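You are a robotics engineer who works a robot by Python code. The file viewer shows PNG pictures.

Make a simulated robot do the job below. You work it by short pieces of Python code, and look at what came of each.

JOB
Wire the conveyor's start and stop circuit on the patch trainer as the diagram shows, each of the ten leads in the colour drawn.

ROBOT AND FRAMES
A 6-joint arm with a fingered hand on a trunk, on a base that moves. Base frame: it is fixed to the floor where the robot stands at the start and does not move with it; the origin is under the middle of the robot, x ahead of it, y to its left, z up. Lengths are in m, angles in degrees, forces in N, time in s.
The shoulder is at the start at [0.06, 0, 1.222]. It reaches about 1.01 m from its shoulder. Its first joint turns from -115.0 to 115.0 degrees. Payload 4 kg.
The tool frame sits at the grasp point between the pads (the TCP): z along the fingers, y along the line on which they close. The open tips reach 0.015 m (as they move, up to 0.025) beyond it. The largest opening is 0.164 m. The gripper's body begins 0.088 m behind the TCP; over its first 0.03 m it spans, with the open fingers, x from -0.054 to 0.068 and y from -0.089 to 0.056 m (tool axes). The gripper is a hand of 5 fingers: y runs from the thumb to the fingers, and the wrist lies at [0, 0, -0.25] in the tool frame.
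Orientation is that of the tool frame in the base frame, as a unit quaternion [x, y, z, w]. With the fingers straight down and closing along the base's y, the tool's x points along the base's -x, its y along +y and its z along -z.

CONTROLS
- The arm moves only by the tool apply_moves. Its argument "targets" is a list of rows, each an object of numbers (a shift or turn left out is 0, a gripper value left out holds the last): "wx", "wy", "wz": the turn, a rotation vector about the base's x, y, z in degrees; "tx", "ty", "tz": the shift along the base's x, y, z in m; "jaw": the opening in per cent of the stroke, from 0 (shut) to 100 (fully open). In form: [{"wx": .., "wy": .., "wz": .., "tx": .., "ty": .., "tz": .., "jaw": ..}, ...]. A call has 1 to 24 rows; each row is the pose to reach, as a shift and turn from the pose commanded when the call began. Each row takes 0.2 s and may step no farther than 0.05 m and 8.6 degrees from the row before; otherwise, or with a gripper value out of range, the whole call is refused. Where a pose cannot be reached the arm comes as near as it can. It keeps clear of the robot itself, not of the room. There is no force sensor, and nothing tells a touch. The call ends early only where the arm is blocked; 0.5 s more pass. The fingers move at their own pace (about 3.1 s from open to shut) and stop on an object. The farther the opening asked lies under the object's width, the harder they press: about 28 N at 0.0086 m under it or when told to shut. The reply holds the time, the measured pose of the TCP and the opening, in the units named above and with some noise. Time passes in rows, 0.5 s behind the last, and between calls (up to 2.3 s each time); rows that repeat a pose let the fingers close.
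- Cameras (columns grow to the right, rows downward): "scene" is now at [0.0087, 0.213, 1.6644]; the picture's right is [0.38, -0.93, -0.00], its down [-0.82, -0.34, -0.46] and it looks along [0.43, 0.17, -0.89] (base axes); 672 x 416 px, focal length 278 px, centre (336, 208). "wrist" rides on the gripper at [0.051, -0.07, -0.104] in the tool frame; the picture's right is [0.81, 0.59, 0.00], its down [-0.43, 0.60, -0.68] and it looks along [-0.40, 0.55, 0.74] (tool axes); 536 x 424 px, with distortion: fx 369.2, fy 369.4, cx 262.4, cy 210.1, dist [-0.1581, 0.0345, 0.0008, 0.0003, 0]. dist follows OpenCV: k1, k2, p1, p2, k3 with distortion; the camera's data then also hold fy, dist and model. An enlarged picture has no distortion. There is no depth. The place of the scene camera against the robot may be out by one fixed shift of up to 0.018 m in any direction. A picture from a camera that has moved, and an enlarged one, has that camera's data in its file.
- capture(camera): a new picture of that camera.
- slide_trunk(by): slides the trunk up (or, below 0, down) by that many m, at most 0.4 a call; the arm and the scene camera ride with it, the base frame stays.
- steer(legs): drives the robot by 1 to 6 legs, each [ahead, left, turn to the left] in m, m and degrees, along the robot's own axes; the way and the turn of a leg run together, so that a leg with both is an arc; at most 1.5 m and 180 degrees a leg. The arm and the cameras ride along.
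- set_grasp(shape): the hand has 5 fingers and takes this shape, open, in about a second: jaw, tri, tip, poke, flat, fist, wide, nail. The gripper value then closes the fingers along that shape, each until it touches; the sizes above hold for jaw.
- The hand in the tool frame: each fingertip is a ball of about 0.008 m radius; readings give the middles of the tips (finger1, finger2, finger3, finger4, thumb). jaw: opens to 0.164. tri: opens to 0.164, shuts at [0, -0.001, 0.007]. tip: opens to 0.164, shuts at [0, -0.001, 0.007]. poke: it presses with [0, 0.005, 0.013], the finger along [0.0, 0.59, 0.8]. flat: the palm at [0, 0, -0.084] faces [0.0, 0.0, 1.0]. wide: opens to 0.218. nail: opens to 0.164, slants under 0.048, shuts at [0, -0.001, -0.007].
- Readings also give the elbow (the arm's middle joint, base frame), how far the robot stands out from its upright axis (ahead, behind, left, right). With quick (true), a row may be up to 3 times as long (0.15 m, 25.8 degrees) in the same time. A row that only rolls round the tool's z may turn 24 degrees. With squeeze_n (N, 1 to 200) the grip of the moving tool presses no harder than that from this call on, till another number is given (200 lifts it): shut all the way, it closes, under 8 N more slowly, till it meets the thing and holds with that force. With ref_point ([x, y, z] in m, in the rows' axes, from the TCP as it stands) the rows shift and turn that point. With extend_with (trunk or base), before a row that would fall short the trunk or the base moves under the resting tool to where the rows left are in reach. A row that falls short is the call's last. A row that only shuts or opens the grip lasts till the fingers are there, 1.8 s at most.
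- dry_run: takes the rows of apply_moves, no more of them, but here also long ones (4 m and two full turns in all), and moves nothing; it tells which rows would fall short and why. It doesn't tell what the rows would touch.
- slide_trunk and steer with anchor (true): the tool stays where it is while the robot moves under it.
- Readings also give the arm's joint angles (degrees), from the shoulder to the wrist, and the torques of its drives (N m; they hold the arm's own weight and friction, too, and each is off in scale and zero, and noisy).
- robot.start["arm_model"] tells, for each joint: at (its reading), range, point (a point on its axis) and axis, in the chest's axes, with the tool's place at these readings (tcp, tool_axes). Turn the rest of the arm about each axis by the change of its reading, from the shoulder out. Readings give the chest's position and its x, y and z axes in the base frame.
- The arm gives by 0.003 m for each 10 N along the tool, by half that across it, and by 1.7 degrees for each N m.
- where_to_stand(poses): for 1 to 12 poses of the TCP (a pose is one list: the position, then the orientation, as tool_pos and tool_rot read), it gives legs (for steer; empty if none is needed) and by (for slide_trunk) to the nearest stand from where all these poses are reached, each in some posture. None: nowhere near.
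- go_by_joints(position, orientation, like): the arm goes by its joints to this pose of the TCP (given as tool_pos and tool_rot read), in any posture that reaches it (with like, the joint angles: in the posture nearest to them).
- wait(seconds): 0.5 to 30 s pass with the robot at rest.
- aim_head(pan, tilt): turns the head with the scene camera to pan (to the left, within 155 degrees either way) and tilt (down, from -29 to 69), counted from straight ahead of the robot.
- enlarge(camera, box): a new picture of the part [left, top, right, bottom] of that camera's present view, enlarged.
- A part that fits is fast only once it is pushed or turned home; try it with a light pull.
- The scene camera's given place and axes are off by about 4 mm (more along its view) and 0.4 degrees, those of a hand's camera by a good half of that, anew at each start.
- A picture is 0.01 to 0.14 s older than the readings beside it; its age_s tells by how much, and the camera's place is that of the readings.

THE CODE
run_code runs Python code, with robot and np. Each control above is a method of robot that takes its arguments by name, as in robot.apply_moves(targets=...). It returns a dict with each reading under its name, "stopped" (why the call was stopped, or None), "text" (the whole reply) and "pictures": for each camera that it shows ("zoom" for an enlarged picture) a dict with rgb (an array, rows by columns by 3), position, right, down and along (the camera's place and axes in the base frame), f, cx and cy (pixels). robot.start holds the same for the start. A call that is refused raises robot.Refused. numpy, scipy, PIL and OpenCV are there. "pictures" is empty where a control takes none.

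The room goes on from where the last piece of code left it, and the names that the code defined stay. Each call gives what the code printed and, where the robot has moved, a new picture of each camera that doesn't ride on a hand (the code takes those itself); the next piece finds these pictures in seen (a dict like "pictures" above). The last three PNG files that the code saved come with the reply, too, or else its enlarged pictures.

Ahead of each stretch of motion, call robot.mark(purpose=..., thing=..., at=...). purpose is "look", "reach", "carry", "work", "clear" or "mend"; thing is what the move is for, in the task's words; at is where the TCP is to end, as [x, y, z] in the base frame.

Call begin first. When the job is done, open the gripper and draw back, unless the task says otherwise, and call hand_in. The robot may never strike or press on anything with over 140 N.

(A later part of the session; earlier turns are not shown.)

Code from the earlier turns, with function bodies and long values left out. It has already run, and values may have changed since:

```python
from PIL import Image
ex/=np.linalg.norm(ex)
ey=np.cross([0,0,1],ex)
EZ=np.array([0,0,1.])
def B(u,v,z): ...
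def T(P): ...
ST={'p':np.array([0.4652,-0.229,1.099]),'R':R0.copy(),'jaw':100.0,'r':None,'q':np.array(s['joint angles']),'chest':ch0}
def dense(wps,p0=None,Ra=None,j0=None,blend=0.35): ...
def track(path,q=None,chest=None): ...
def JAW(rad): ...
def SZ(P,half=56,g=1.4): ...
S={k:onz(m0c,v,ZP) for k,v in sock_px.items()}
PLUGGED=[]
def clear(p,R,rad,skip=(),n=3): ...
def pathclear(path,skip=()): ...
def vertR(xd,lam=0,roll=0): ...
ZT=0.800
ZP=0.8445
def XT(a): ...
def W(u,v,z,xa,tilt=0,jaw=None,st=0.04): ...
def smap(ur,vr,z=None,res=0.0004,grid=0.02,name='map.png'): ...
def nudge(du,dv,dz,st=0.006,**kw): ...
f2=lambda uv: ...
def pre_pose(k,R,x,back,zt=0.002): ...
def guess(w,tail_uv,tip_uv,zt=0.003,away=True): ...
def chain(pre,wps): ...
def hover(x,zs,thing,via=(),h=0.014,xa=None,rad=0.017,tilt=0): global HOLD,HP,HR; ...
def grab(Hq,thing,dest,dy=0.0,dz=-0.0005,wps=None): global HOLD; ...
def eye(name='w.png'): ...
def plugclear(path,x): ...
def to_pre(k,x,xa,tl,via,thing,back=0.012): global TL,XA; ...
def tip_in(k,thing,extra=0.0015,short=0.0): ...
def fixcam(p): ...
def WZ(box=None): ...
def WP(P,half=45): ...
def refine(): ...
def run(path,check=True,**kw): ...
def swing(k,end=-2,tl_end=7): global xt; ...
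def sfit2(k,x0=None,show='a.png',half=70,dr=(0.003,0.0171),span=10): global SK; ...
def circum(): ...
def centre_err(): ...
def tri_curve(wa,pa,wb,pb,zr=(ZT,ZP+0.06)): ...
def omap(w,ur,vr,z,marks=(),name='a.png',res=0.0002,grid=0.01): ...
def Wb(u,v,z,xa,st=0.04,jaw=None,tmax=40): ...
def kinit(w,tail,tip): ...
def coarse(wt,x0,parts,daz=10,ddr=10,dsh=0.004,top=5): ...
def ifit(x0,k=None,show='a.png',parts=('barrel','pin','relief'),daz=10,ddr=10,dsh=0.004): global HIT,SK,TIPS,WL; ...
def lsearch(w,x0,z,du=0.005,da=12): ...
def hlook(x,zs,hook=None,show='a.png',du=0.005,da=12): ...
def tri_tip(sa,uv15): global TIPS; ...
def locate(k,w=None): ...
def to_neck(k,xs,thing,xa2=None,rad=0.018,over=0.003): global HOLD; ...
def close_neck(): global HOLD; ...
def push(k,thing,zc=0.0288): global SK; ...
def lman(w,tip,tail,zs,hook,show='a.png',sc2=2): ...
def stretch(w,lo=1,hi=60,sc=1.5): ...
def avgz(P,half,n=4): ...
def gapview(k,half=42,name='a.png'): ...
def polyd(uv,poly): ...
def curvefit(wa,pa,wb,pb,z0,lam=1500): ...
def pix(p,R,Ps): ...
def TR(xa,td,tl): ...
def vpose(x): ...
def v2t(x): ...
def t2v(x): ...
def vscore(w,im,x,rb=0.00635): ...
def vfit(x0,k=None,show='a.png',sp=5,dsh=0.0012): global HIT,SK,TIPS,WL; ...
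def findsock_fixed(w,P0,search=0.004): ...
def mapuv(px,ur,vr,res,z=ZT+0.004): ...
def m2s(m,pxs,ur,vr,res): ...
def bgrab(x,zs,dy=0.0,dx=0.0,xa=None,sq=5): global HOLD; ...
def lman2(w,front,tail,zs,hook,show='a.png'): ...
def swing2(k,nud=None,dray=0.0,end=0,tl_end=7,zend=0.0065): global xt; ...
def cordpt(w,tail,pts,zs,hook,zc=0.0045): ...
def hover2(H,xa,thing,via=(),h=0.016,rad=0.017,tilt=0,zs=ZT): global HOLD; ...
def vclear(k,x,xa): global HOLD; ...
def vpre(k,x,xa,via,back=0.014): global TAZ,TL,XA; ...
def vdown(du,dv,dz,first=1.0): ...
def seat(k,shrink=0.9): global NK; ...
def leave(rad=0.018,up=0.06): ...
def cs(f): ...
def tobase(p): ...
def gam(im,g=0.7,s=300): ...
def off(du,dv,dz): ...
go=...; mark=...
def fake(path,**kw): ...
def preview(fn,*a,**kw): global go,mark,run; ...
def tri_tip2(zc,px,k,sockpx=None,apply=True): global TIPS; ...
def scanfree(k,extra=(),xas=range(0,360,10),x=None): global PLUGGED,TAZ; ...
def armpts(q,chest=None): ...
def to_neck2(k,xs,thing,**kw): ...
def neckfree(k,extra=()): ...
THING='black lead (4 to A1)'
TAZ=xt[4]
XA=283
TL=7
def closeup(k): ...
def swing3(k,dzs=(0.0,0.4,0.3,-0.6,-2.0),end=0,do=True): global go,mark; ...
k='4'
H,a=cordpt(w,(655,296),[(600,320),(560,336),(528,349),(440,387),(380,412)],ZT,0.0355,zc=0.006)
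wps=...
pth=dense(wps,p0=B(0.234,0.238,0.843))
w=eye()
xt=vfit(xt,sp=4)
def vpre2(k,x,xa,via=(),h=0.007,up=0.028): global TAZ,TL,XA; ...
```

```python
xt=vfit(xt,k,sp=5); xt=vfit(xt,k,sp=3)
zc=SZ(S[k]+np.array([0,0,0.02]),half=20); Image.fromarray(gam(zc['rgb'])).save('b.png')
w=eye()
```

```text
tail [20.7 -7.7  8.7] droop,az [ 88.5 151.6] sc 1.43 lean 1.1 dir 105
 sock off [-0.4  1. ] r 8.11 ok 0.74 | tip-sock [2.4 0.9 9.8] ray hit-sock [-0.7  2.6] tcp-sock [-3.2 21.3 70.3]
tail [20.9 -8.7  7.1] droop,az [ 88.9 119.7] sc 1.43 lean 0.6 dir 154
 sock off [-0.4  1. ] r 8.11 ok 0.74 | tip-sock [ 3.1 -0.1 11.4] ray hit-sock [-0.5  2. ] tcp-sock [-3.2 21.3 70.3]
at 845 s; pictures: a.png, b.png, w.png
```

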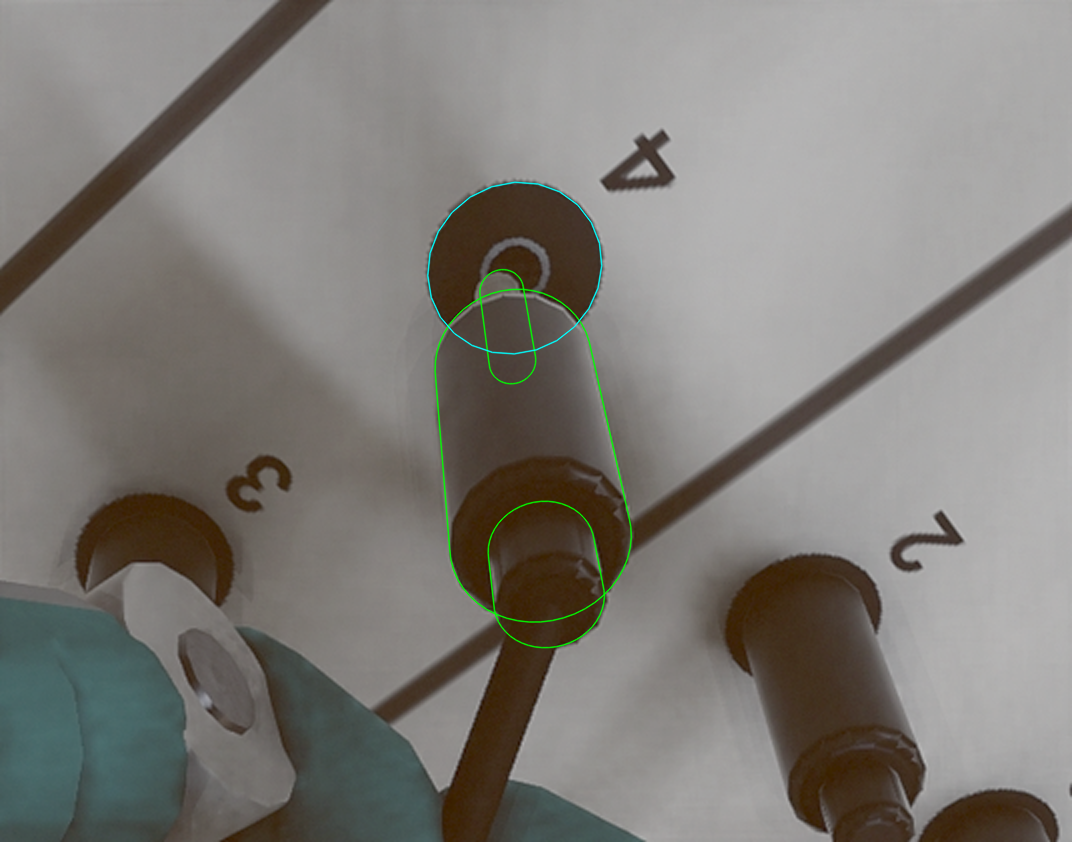

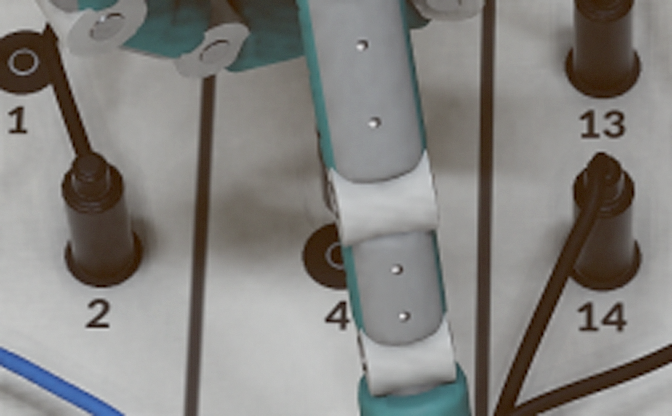

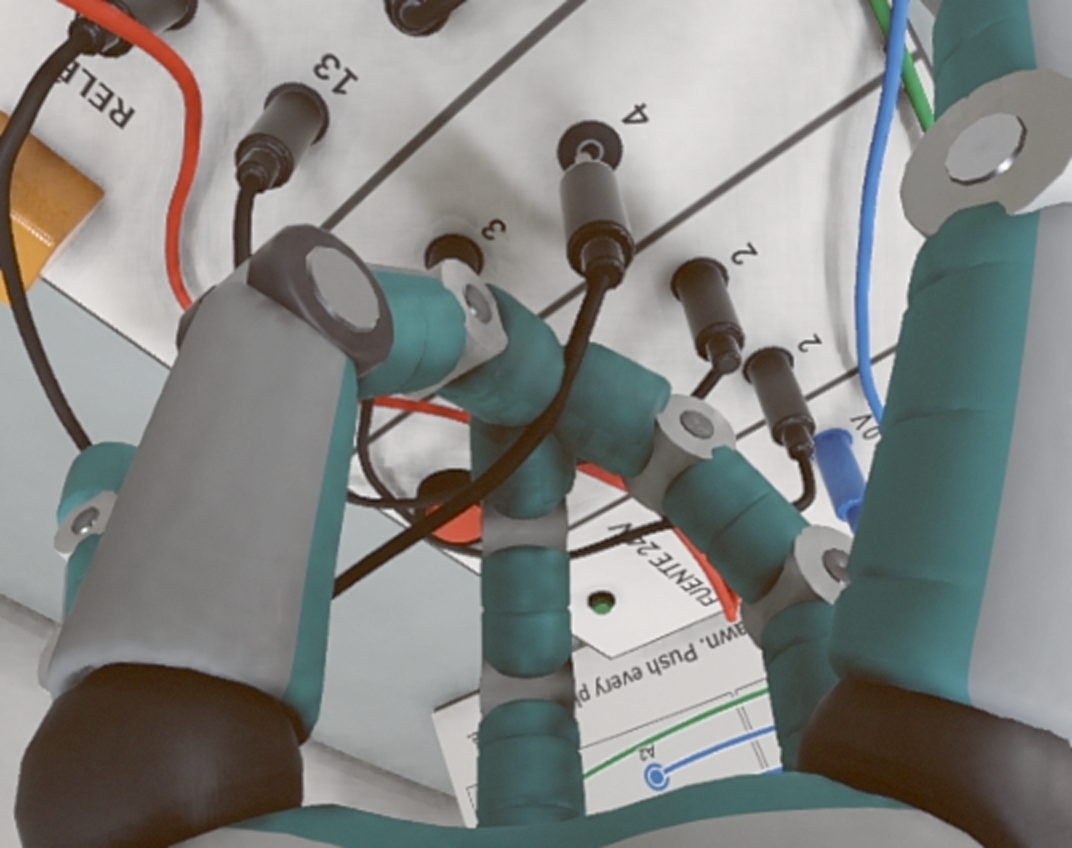

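```python
mark('work',THING,ST['p']); nudge(-2.7,-0.6,-6.0,st=0.003)
```

```text
t 846.3 err mm [ 0.9  0.5 -1.1] deg 0.46 w 0.0 q [-30  36 113   0  32 -54]
at 847 s; pictures: scene
```

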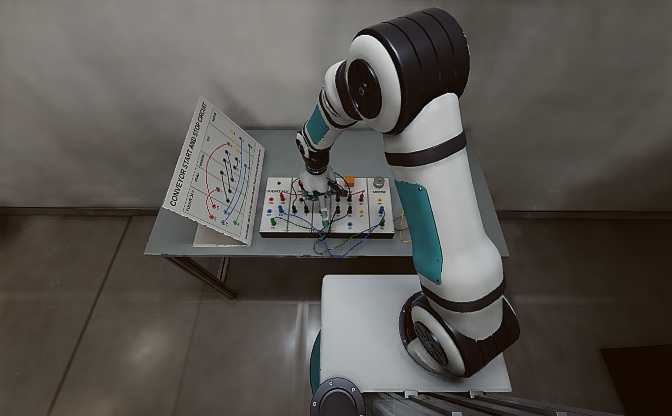

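```python
xt=vfit(xt,k,sp=4,dsh=0.0008); closeup(k)
```

```text
tail [21.3 -8.9  6.4] droop,az [ 88.9 166.2] sc 1.42 lean 0.8 dir 82
 sock off [-1.6 -0.3] r 8.14 ok 0.68 | tip-sock [ 2.  -0.3  6. ] ray hit-sock [0.3 0.6] tcp-sock [-5.1 21.1 64.3]
at 847 s; pictures: a.png, b.png
```

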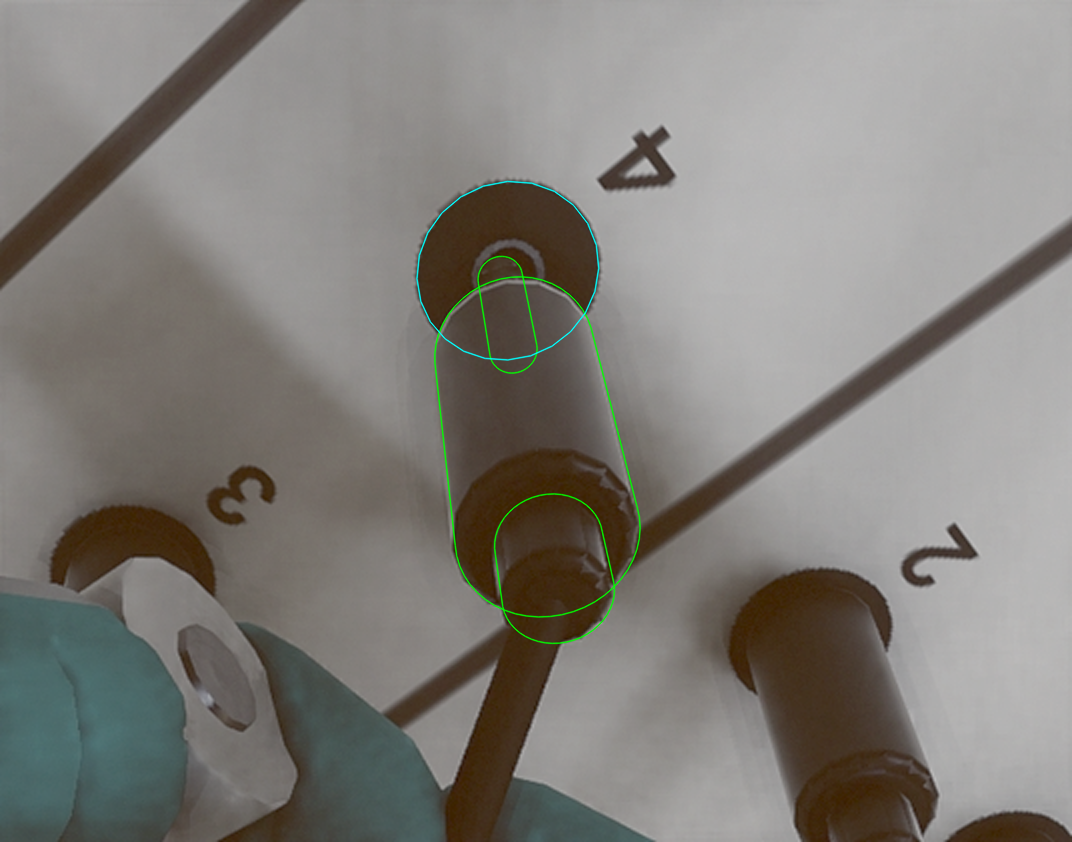

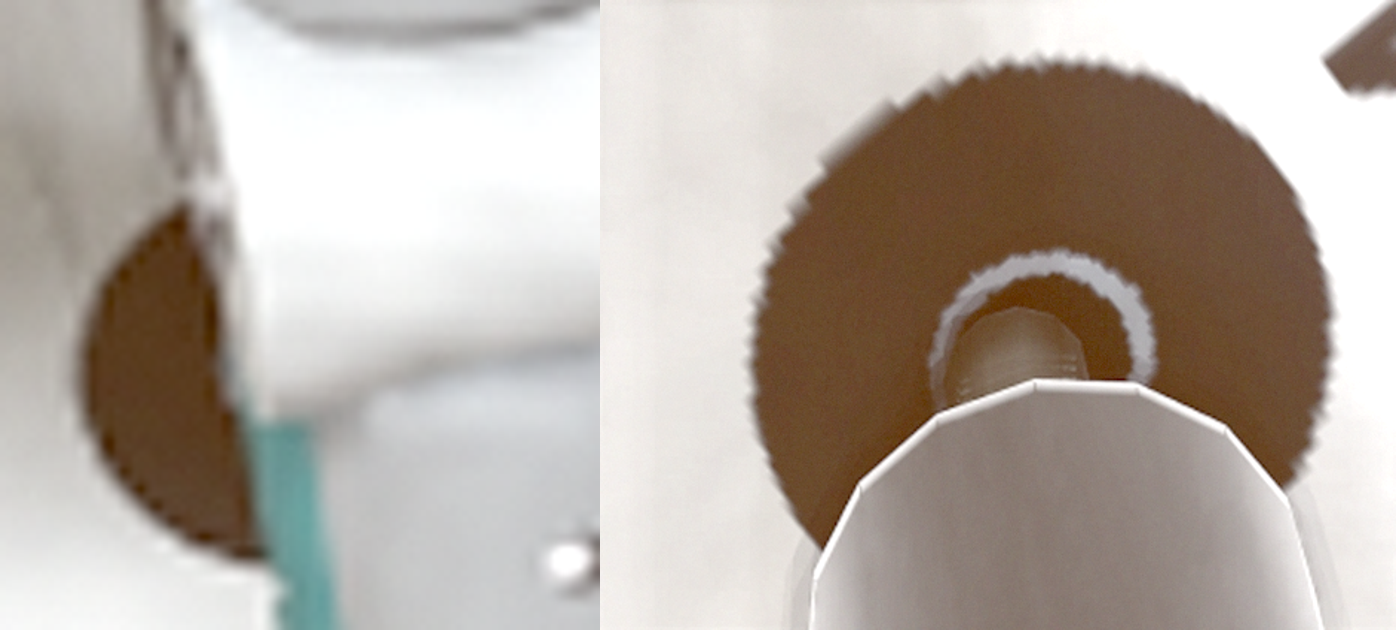

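```python
p=ST['p'].copy(); R=ST['R']
wps=[(p+(ex*-1.7+ey*0.0-EZ*1.5)*0.001,R,None,0.002),(p+(ex*-1.7+ey*0.0-EZ*8.5)*0.001,R,None,0.0025)]
mark('work',THING,wps[-1][0]); go(wps)
xs=sfit2(k,dr=(0.001,0.012)); closeup(k)
w=eye()
```

```text
t 848.2 err mm [ 2.4 -0.1 -0.9] deg 0.41 w 0.0 q [-30  36 113   0  31 -54]
depth 3.5 lean [-1.1  3.2] sc 1.52 r 8.11 ok 0.67 | rear-sock [ 0.9 -2.6 42.4] tcp-sock [-6.2 19.8 56. ] neck in tool [21.8 -9.1 10. ]
at 848 s; pictures: scene, a.png, b.png, w.png
```

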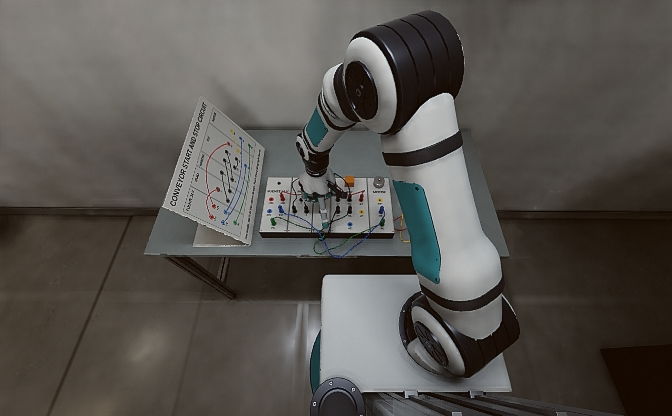

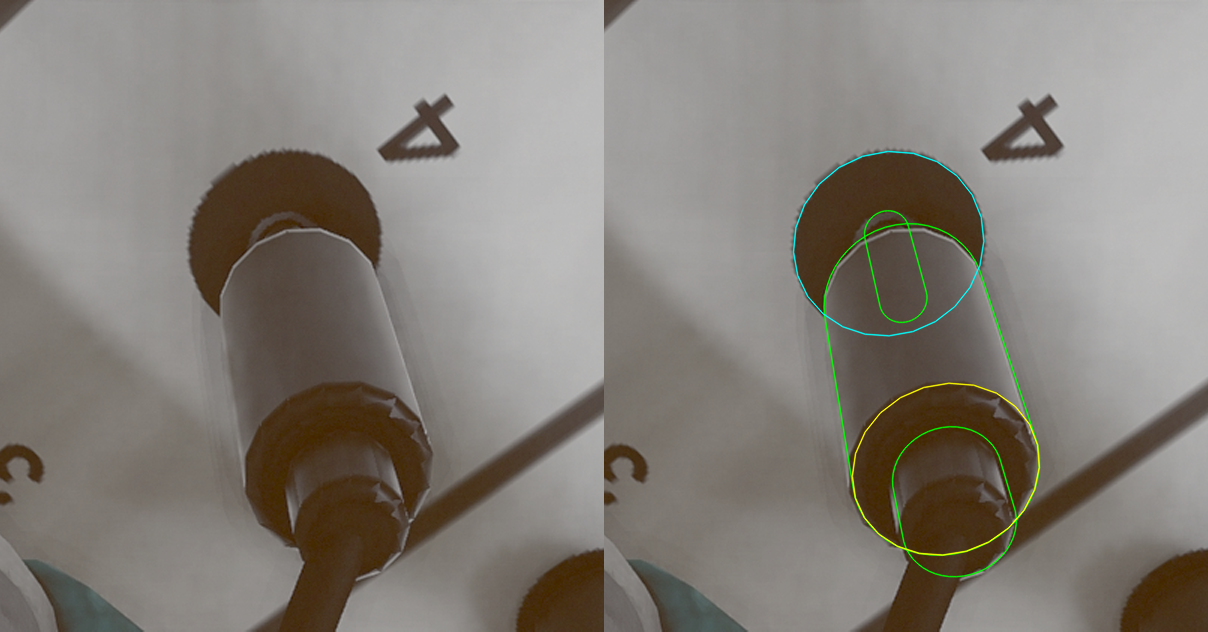

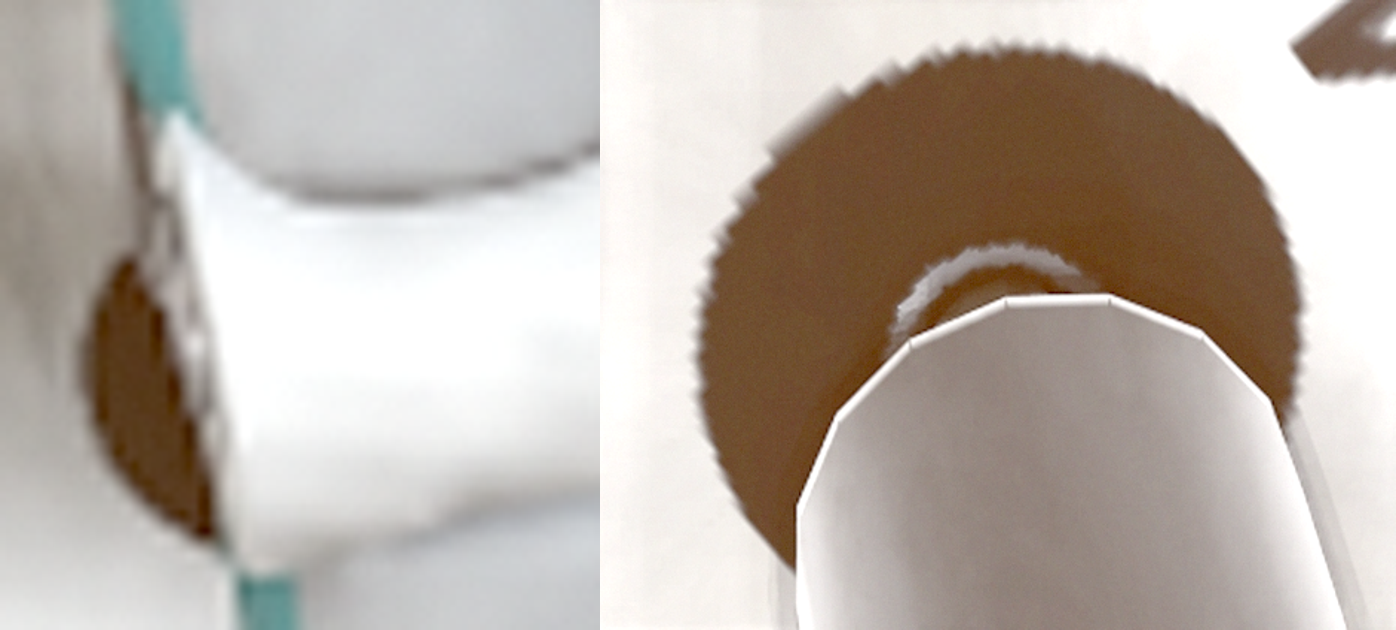

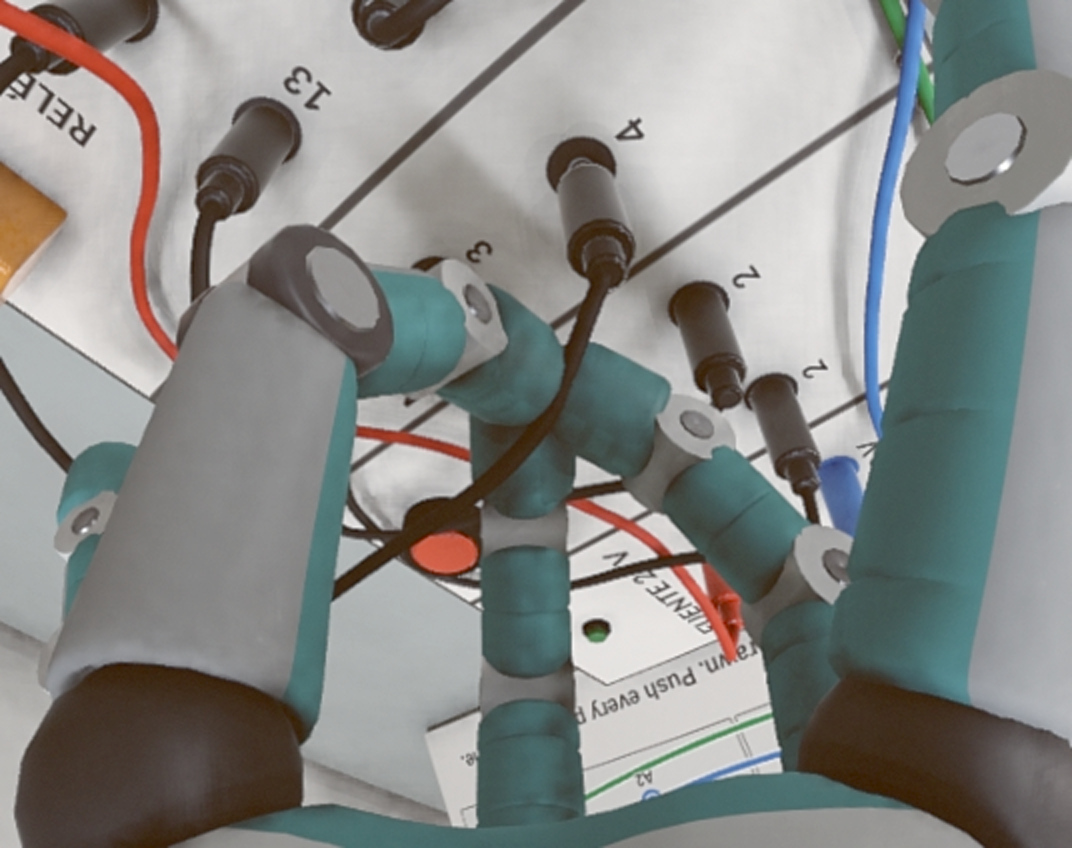

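```python
pth=to_neck2(k,xs,THING)
z0=pth[0][0][2]; z1=pth[-1][0][2]
for e,g_ in zip(pth,(0.15,0.45,0.7,0.9,1.0)): e[0][2]=z0+(z1-z0)*g_
mark('reach',THING,pth[-1][0]); run(pth); HOLD=False
xs=sfit2(k,dr=(0.002,0.006))
w=eye()
```

```text
[[-8.6, 19.9, 56.9], [-8.4, 19.1, 56.5], [-6.8, 14.2, 53.9], [-4.6, 7.1, 50.2], [-2.7, 1.0, 47.0]] [((0.0149, 'plug 2R', 'f54'), 3), ((0.0152, 'plug 2R', 'f54'), 2)]
t 849.7 err mm [ 1.6 -0.7 -2.8] deg 0.41 w 0.0199 q [-31  36 116   0  28 -54]
depth 2.5 lean [ 1.  -5.2] sc 1.07 r 8.14 ok 0.74 | rear-sock [-0.8  4.2 43.3] tcp-sock [-1.   1.  44.3] neck in tool [-3.5  0.2 -2.8]
at 850 s; pictures: scene, a.png, w.png
```

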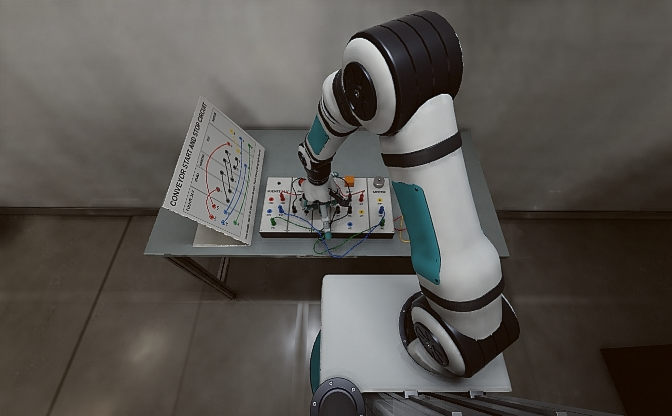

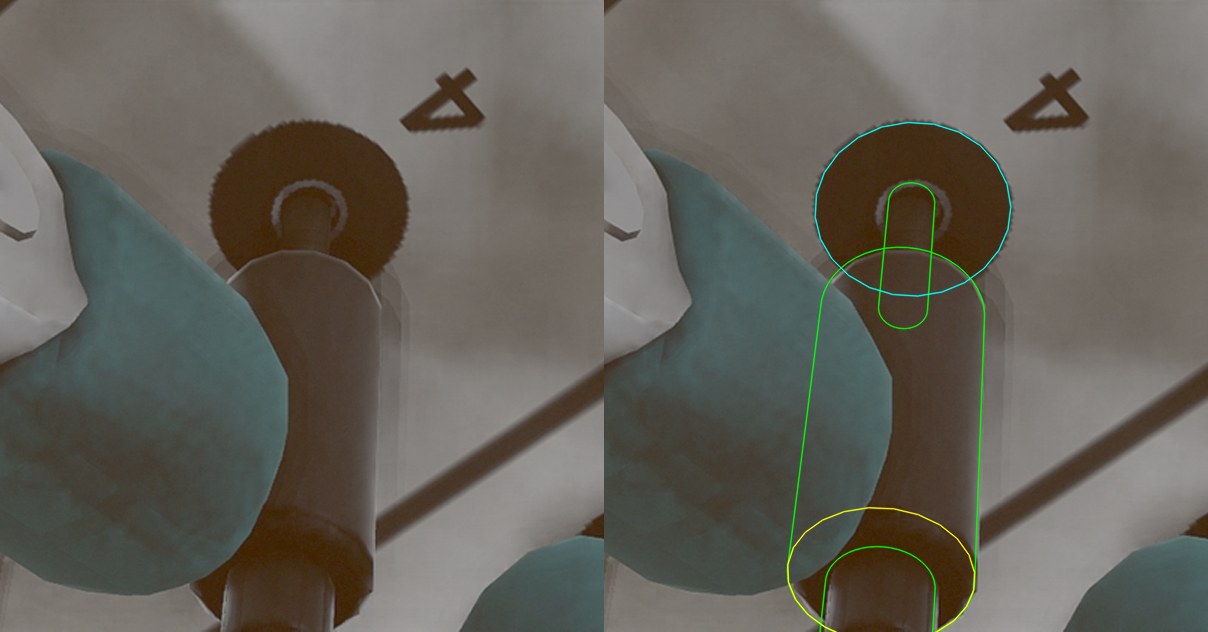

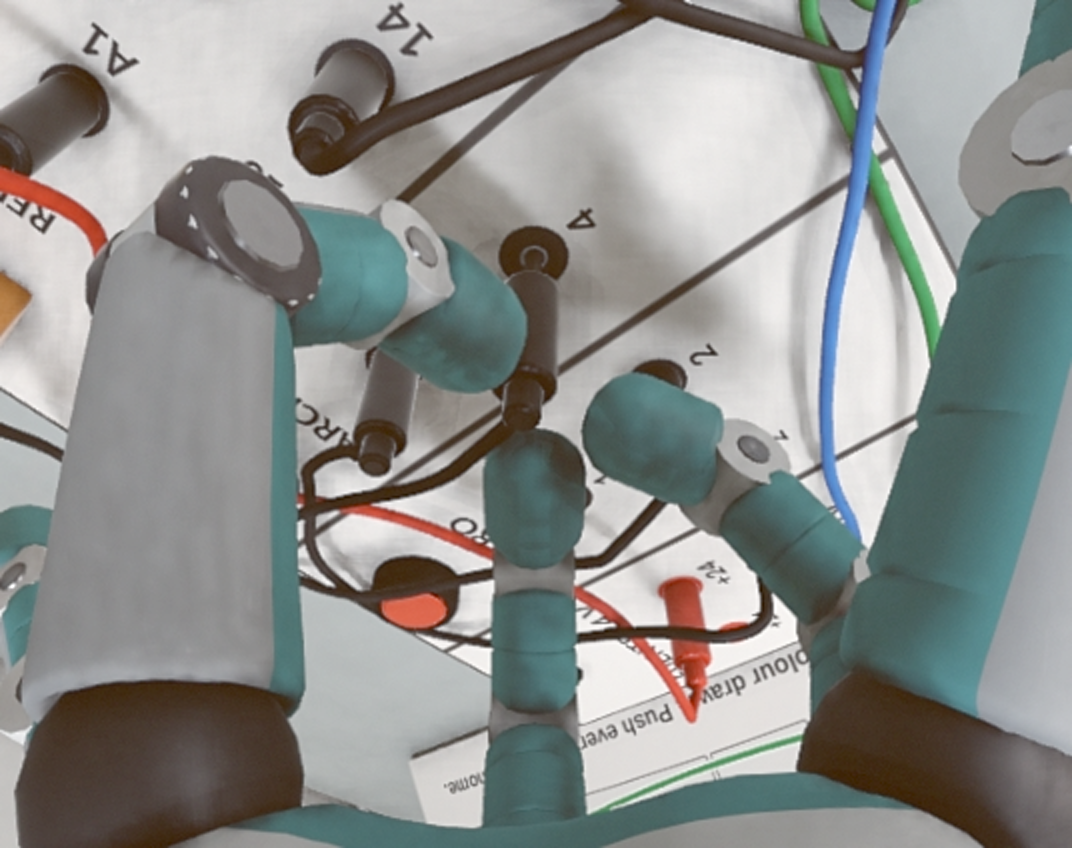

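```python
ok=seat(k); print(ok)
```

```text
t 851.2 err mm [ 1.7  0.8 -0.5] deg 0.47 w 0.0 q [-31  36 116   0  29 -54]
cup [-0.6  0.1] r 8.6 z -5.9 off socket [-0.9  6. ] height 48.6
cup [-0.6  0.1] r 8.6 z -5.9 off socket [-0.9  4.5] height 48.6
t 852.8 err mm [1.2 1.2 6.7] deg 0.20 w 0.0 q [-31  38 116   0  27 -53]
cup [0.1 1.2] r 8.6 z -6.7 off socket [-1.6 -0.2] height 35.5
[-0.4  0.3  0. ] 0.008031704763943461 0.7361111111111112
True
at 853 s; pictures: scene, a.png
```

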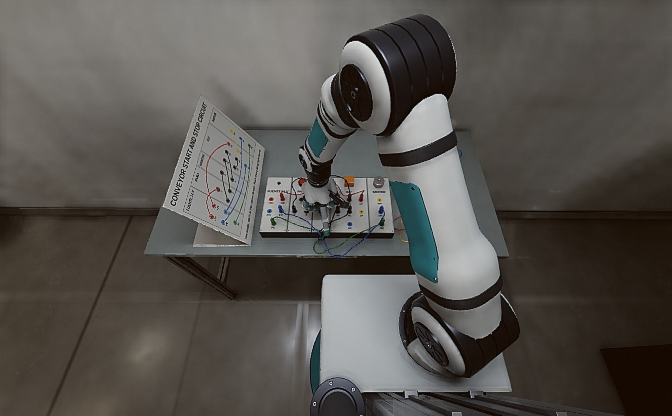

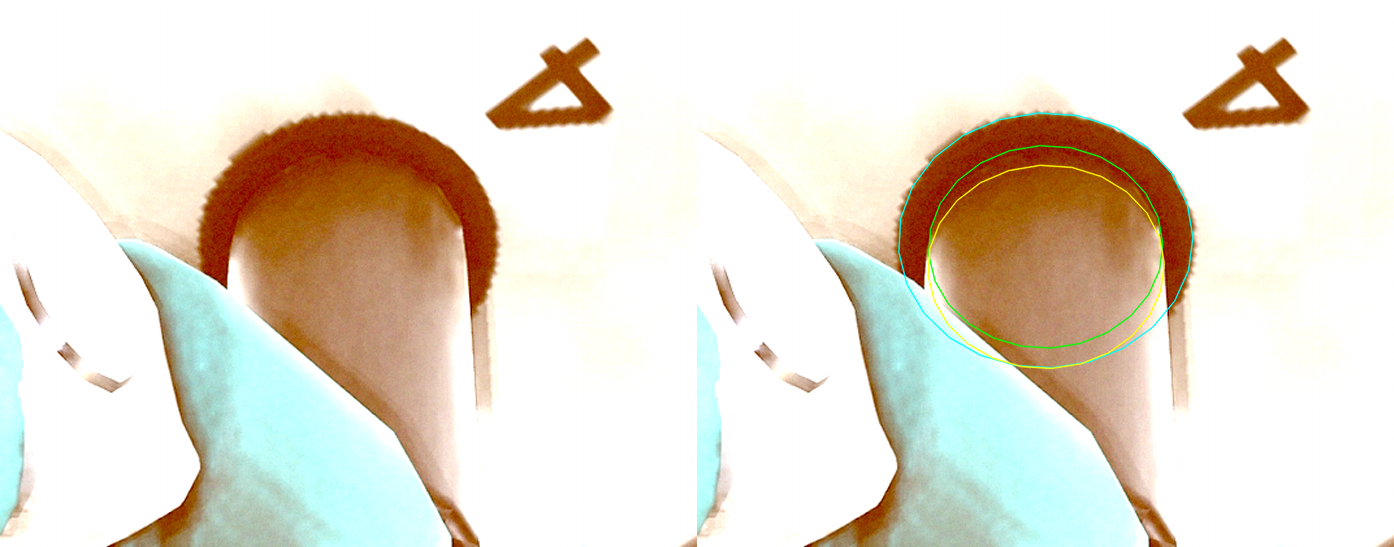

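```python
PLUGGED.append(k); HOLD=False
THING='yellow lead (24 to M+)'; k='M+'
for xa in (80,85,90,94,98,102): print(xa,clear(*W(0.476,-0.0055,0.803,xa)[:2],0.015,skip=('bench',)))
pre=leave()
XG=95
path=chain(pre,[W(0.2,-0.035,1.0,245,0,JAW(0.015),0.035),W(0.36,-0.02,1.01,160,0,None,0.035),W(0.47,-0.008,0.97,100,0,None,0.035),W(0.478,-0.0055,0.87,XG,0,None,0.03),W(0.4765,-0.0055,0.820,XG,0,None,0.018)])
print(len(path),track(path)[1:],pathclear(path[len(pre):],skip=('bench',)))
```

```text
80 [(0.0049, 'box', 'f270'), (0.0408, 'motor', 'cam'), (0.0454, 'shaft', 'cam')]
85 [(0.0042, 'box', 'f270'), (0.0392, 'motor', 'cam'), (0.0432, 'shaft', 'cam')]
90 [(0.004, 'box', 'f270'), (0.0386, 'motor', 'cam'), (0.0424, 'shaft', 'cam')]
94 [(0.0041, 'box', 'f270'), (0.0388, 'motor', 'cam'), (0.0427, 'shaft', 'cam')]
98 [(0.0046, 'box', 'f270'), (0.0398, 'motor', 'cam'), (0.0428, 'plug M-', 'f270')]
102 [(0.0053, 'box', 'f270'), (0.0359, 'motor', 'f-18'), (0.0419, 'plug M-', 'f270')]
34 (np.float64(5.857589825802108), np.float64(21.58480547647875)) [((0.0115, 'box', 'f270'), 27), ((0.0204, 'box', 'tip-18'), 26)]
at 853 s; pictures: none, as the robot has not moved
```

```python
mark('reach',THING,B(0.476,-0.0055,0.803)); run(path)
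w=WZ(); Image.fromarray(gam(w['rgb'],0.8,280)).resize((1072,848),Image.BICUBIC).save('w.png')
m=smap((-0.06,0.44),(-0.22,0.18),z=ZP,res=0.0005)
```

```text
t 860.5 err mm [ 2.2  0.7 -0.5] deg 0.15 w 0.0139 q [ 11  44 118   0  18  74]
at 861 s; pictures: scene, w.png, map.png
```

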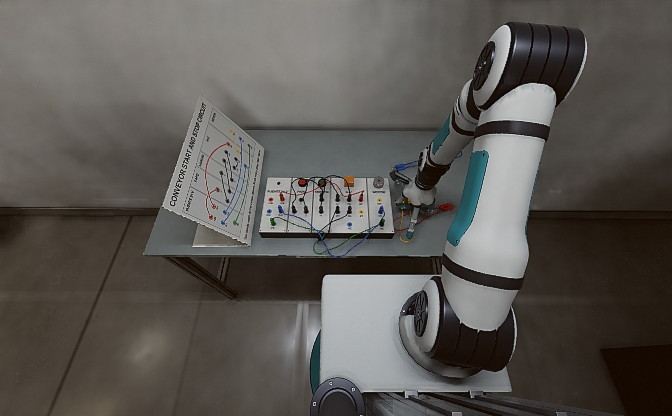

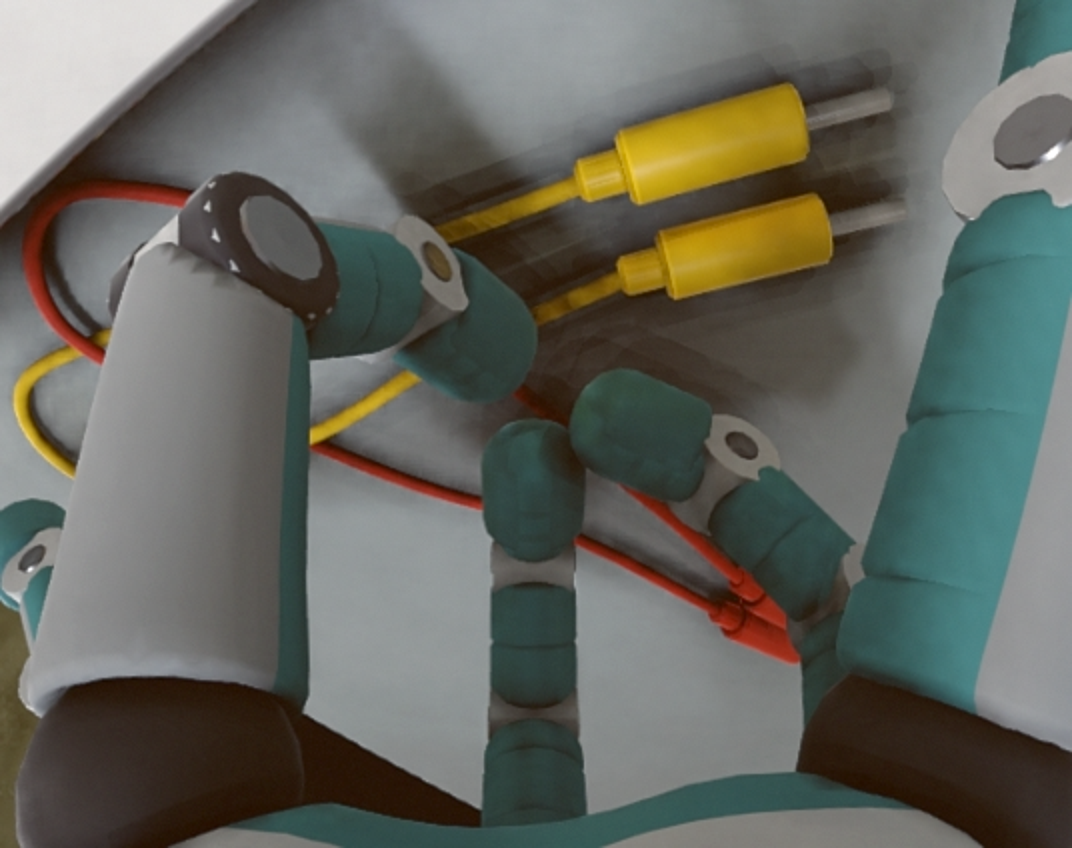

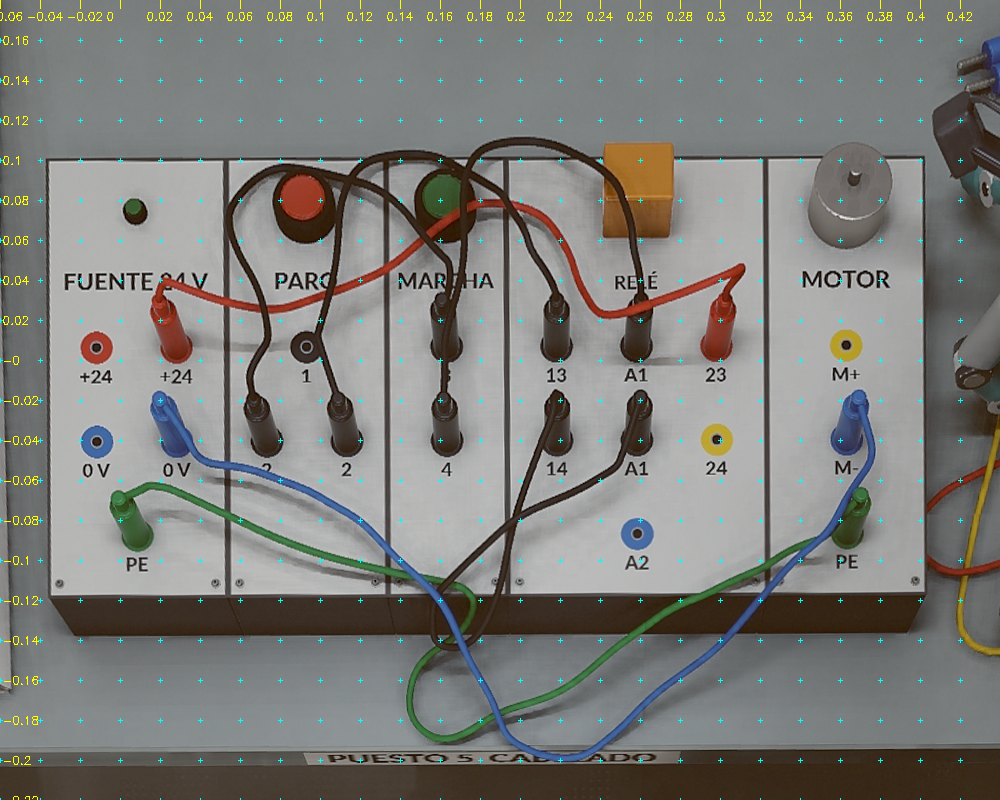

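```python
H,a=cordpt(w,(622,277),[(580,297),(537,316),(410,378),(350,415)],ZT,0.0345,zc=0.005)
wps=[W(0.48,-0.03,0.91,94,0,None,0.025)]
grab(H,THING,wps[-1][0],wps=wps)
w=eye()
zc=SZ(B(0.47,-0.04,0.85),half=45); Image.fromarray(gam(zc['rgb'])).save('b.png')
```

```text
hook [ 0.474  -0.0099  0.803 ] cord dir 90 s [ 8. 17. 26. 57. 75.] in tool [-4.7 -5.  16.6]
t 862.3 err mm [3.1 0.  1. ] deg 0.17 w 0.0 q [ 10  46 118   0  16  75]
tips r [116.9   8.9   9.5 115.4   7.7] az [ -18.2   45.   131.6 -162.   -93. ] z [-9.1 -4.5 -5.1 -8.8 -4.8] tcp [ 0.4749 -0.0106  0.8035] tq [-1.57, -24.04, -0.5, -2.51]
t 864.6 err mm [1.1 1.2 0.3] deg 0.28 w 0.0 q [ 12  29 126   0  25  75]
at 868 s; pictures: scene, w.png, b.png
```

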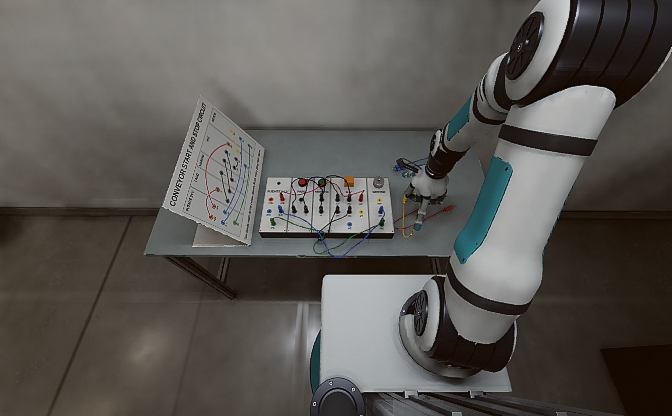

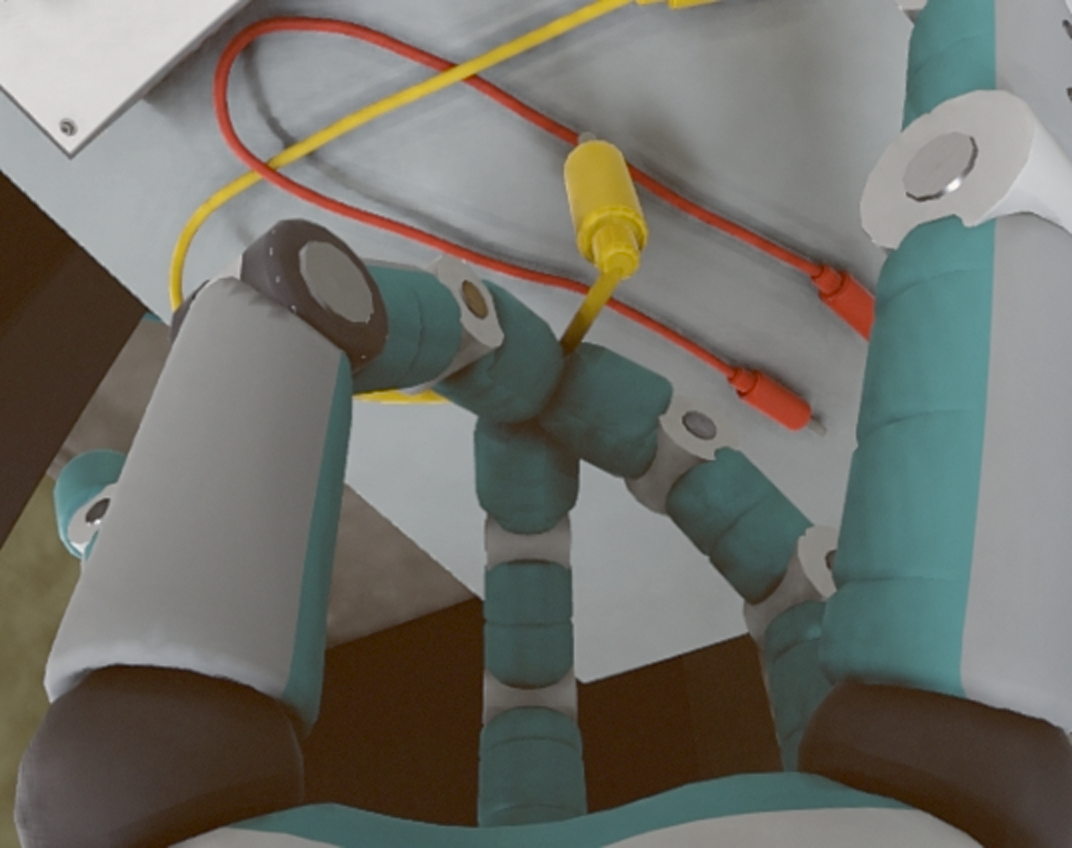

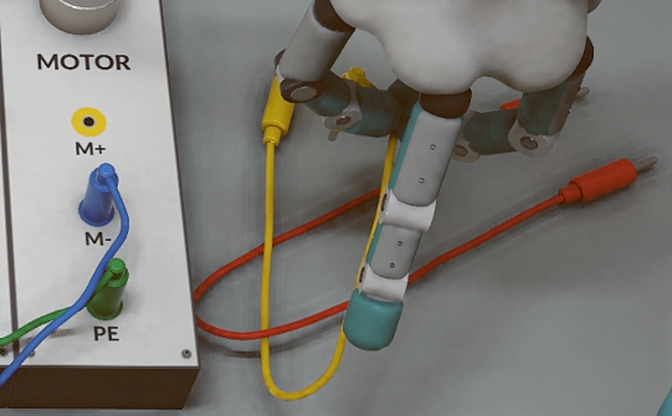

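```python
wps=[Wb(0.485,-0.09,0.99,94,st=0.025),Wb(0.49,-0.125,1.07,94,st=0.02),Wb(0.49,-0.11,1.13,94,st=0.018),Wb(0.488,-0.085,1.18,94,st=0.018)]
path=dense(wps); qs,mx,mg=track(path); print(len(path),mx,mg,np.round(qs[-1]),np.round(qs[len(qs)//2]))
mark('carry',THING,wps[-1][0]); run(path)
w=eye()
zc=SZ(B(0.48,-0.05,0.86),half=55); Image.fromarray(gam(zc['rgb'])).save('b.png')
```

```text
15 4.00663872793065 11.5504504828494 [ 14.  -5.   0. 122.   0.  69.  72.] [ 16.   1.   0. 134.   0.  52.  70.]
t 872.5 err mm [ 0.6 -1.  -0.2] deg 0.22 w 0.0 q [ 15  -6 122   0  70  72]
at 876 s; pictures: scene, w.png, b.png
```

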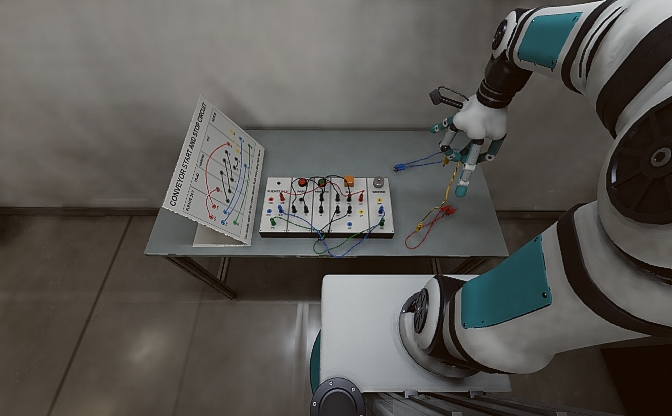

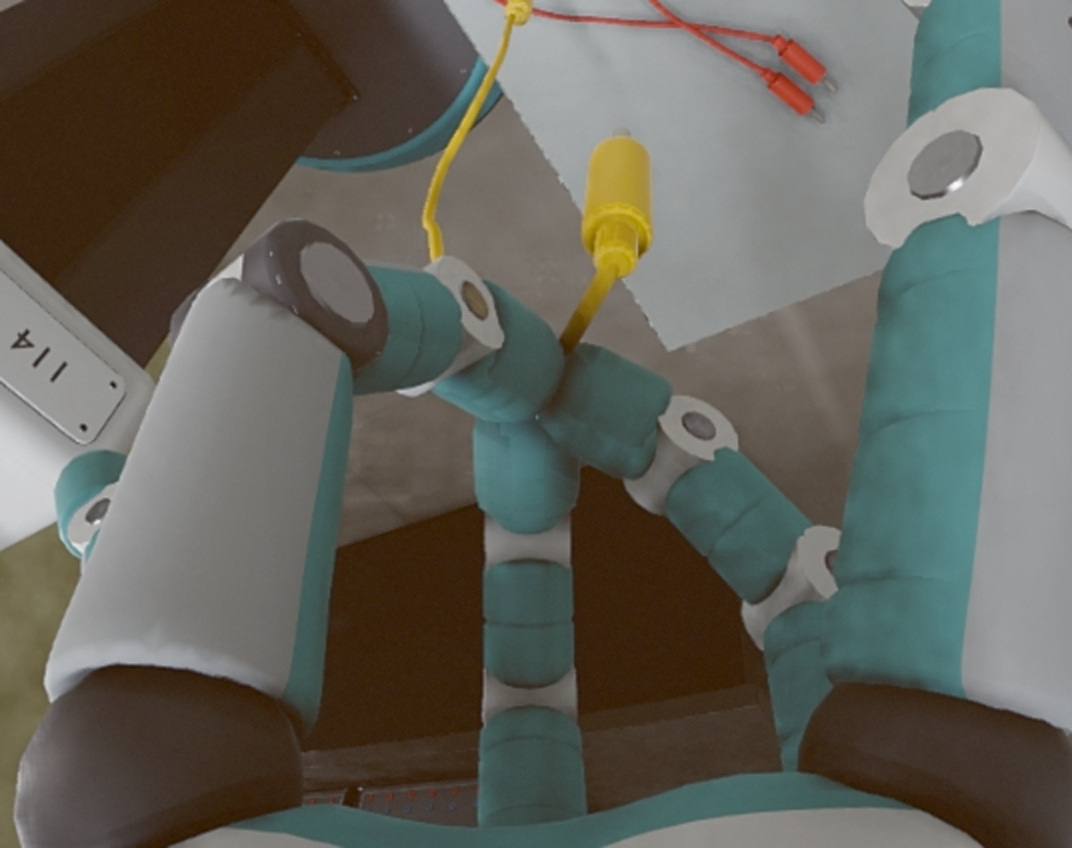

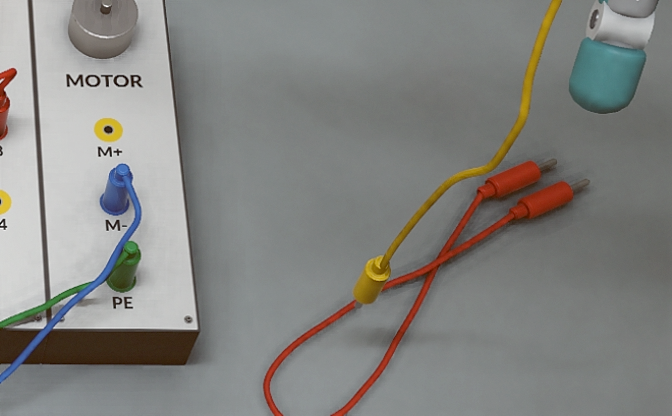

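```python
wps=[Wb(0.48,0.0,1.21,120,st=0.03),Wb(0.445,0.15,1.21,170,st=0.035),Wb(0.37,0.235,1.18,215,st=0.03),Wb(0.345,0.255,1.16,232,st=0.015)]
path=dense(wps); print(len(path),track(path)[1:],pathclear(path))
run(path)
w=eye()
zc=SZ(B(0.36,0.24,0.93),half=75); Image.fromarray(gam(zc['rgb'])).save('b.png')
```

```text
19 (np.float64(6.791508260660208), np.float64(11.823688086129195)) [((0.0732, 'wall', 'tip198'), 18), ((0.0789, 'wall', 'f126'), 17)]
t 883.4 err mm [ 0.4  1.  -0.8] deg 0.19 w 0.0 q [ -4  39  65   0  68 -47]
at 886 s; pictures: scene, w.png, b.png
```

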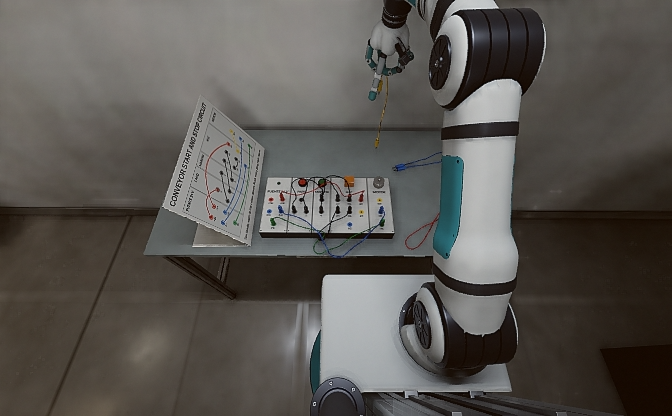

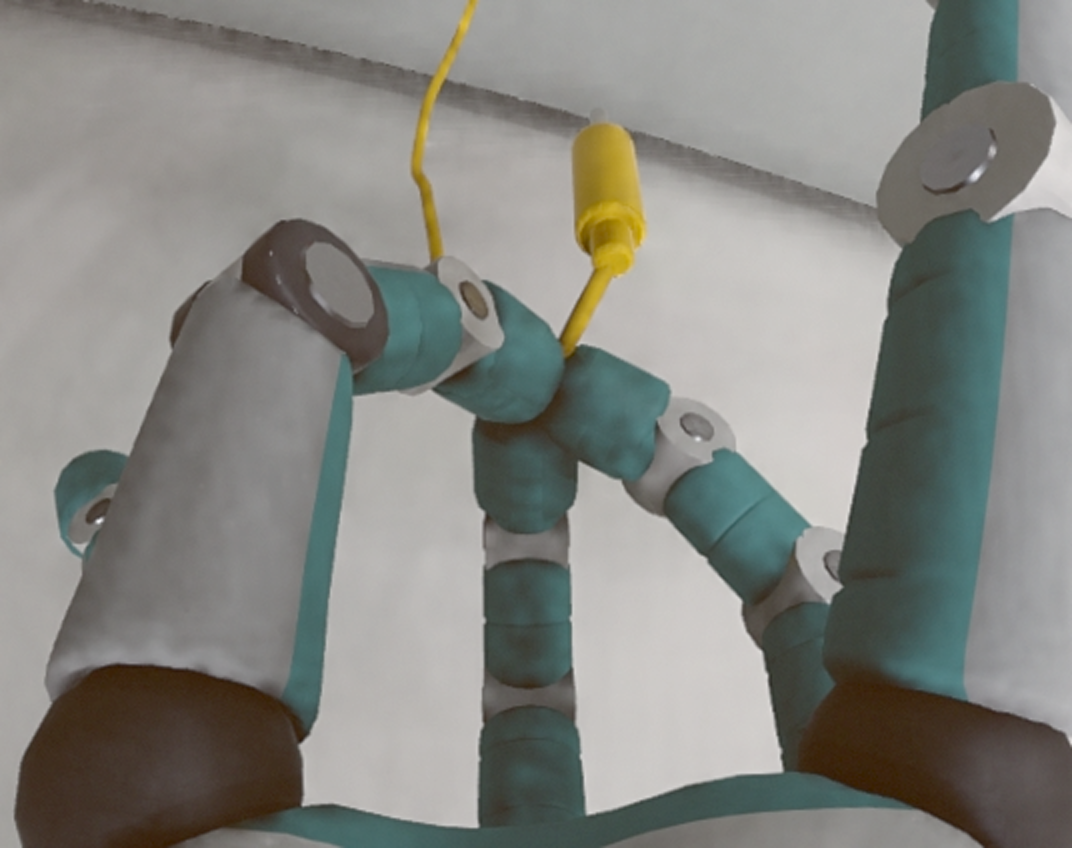

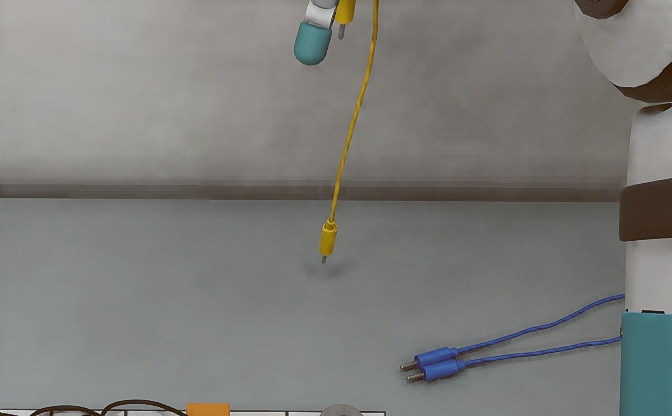

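```python
wps=[Wb(0.342,0.25,1.125,238,st=0.015),Wb(0.345,0.215,1.06,250,st=0.022),Wb(0.352,0.13,1.0,264,st=0.03),W(0.354,0.06,0.985,270,0,None,0.025)]
path=dense(wps); print(len(path),track(path)[1:],pathclear(path),plugclear(path,np.array([0.024,-0.008,0.010,90,0])))
run(path)
w=eye()
zc=SZ(B(0.36,0.15,0.86),half=70); Image.fromarray(gam(zc['rgb'])).save('b.png')
```

```text
13 (np.float64(6.082812399681586), np.float64(13.74444623988552)) [((0.0713, 'wall', 'tip198'), 1), ((0.072, 'wall', 'tip198'), 0)] [(0.0504, 'shaft', 11), (0.0533, 'shaft', 10)]
t 892.2 err mm [ 0.3  1.9 -2.4] deg 0.30 w 0.0 q [ -5  28 110   0  42 -85]
at 895 s; pictures: scene, w.png, b.png
```

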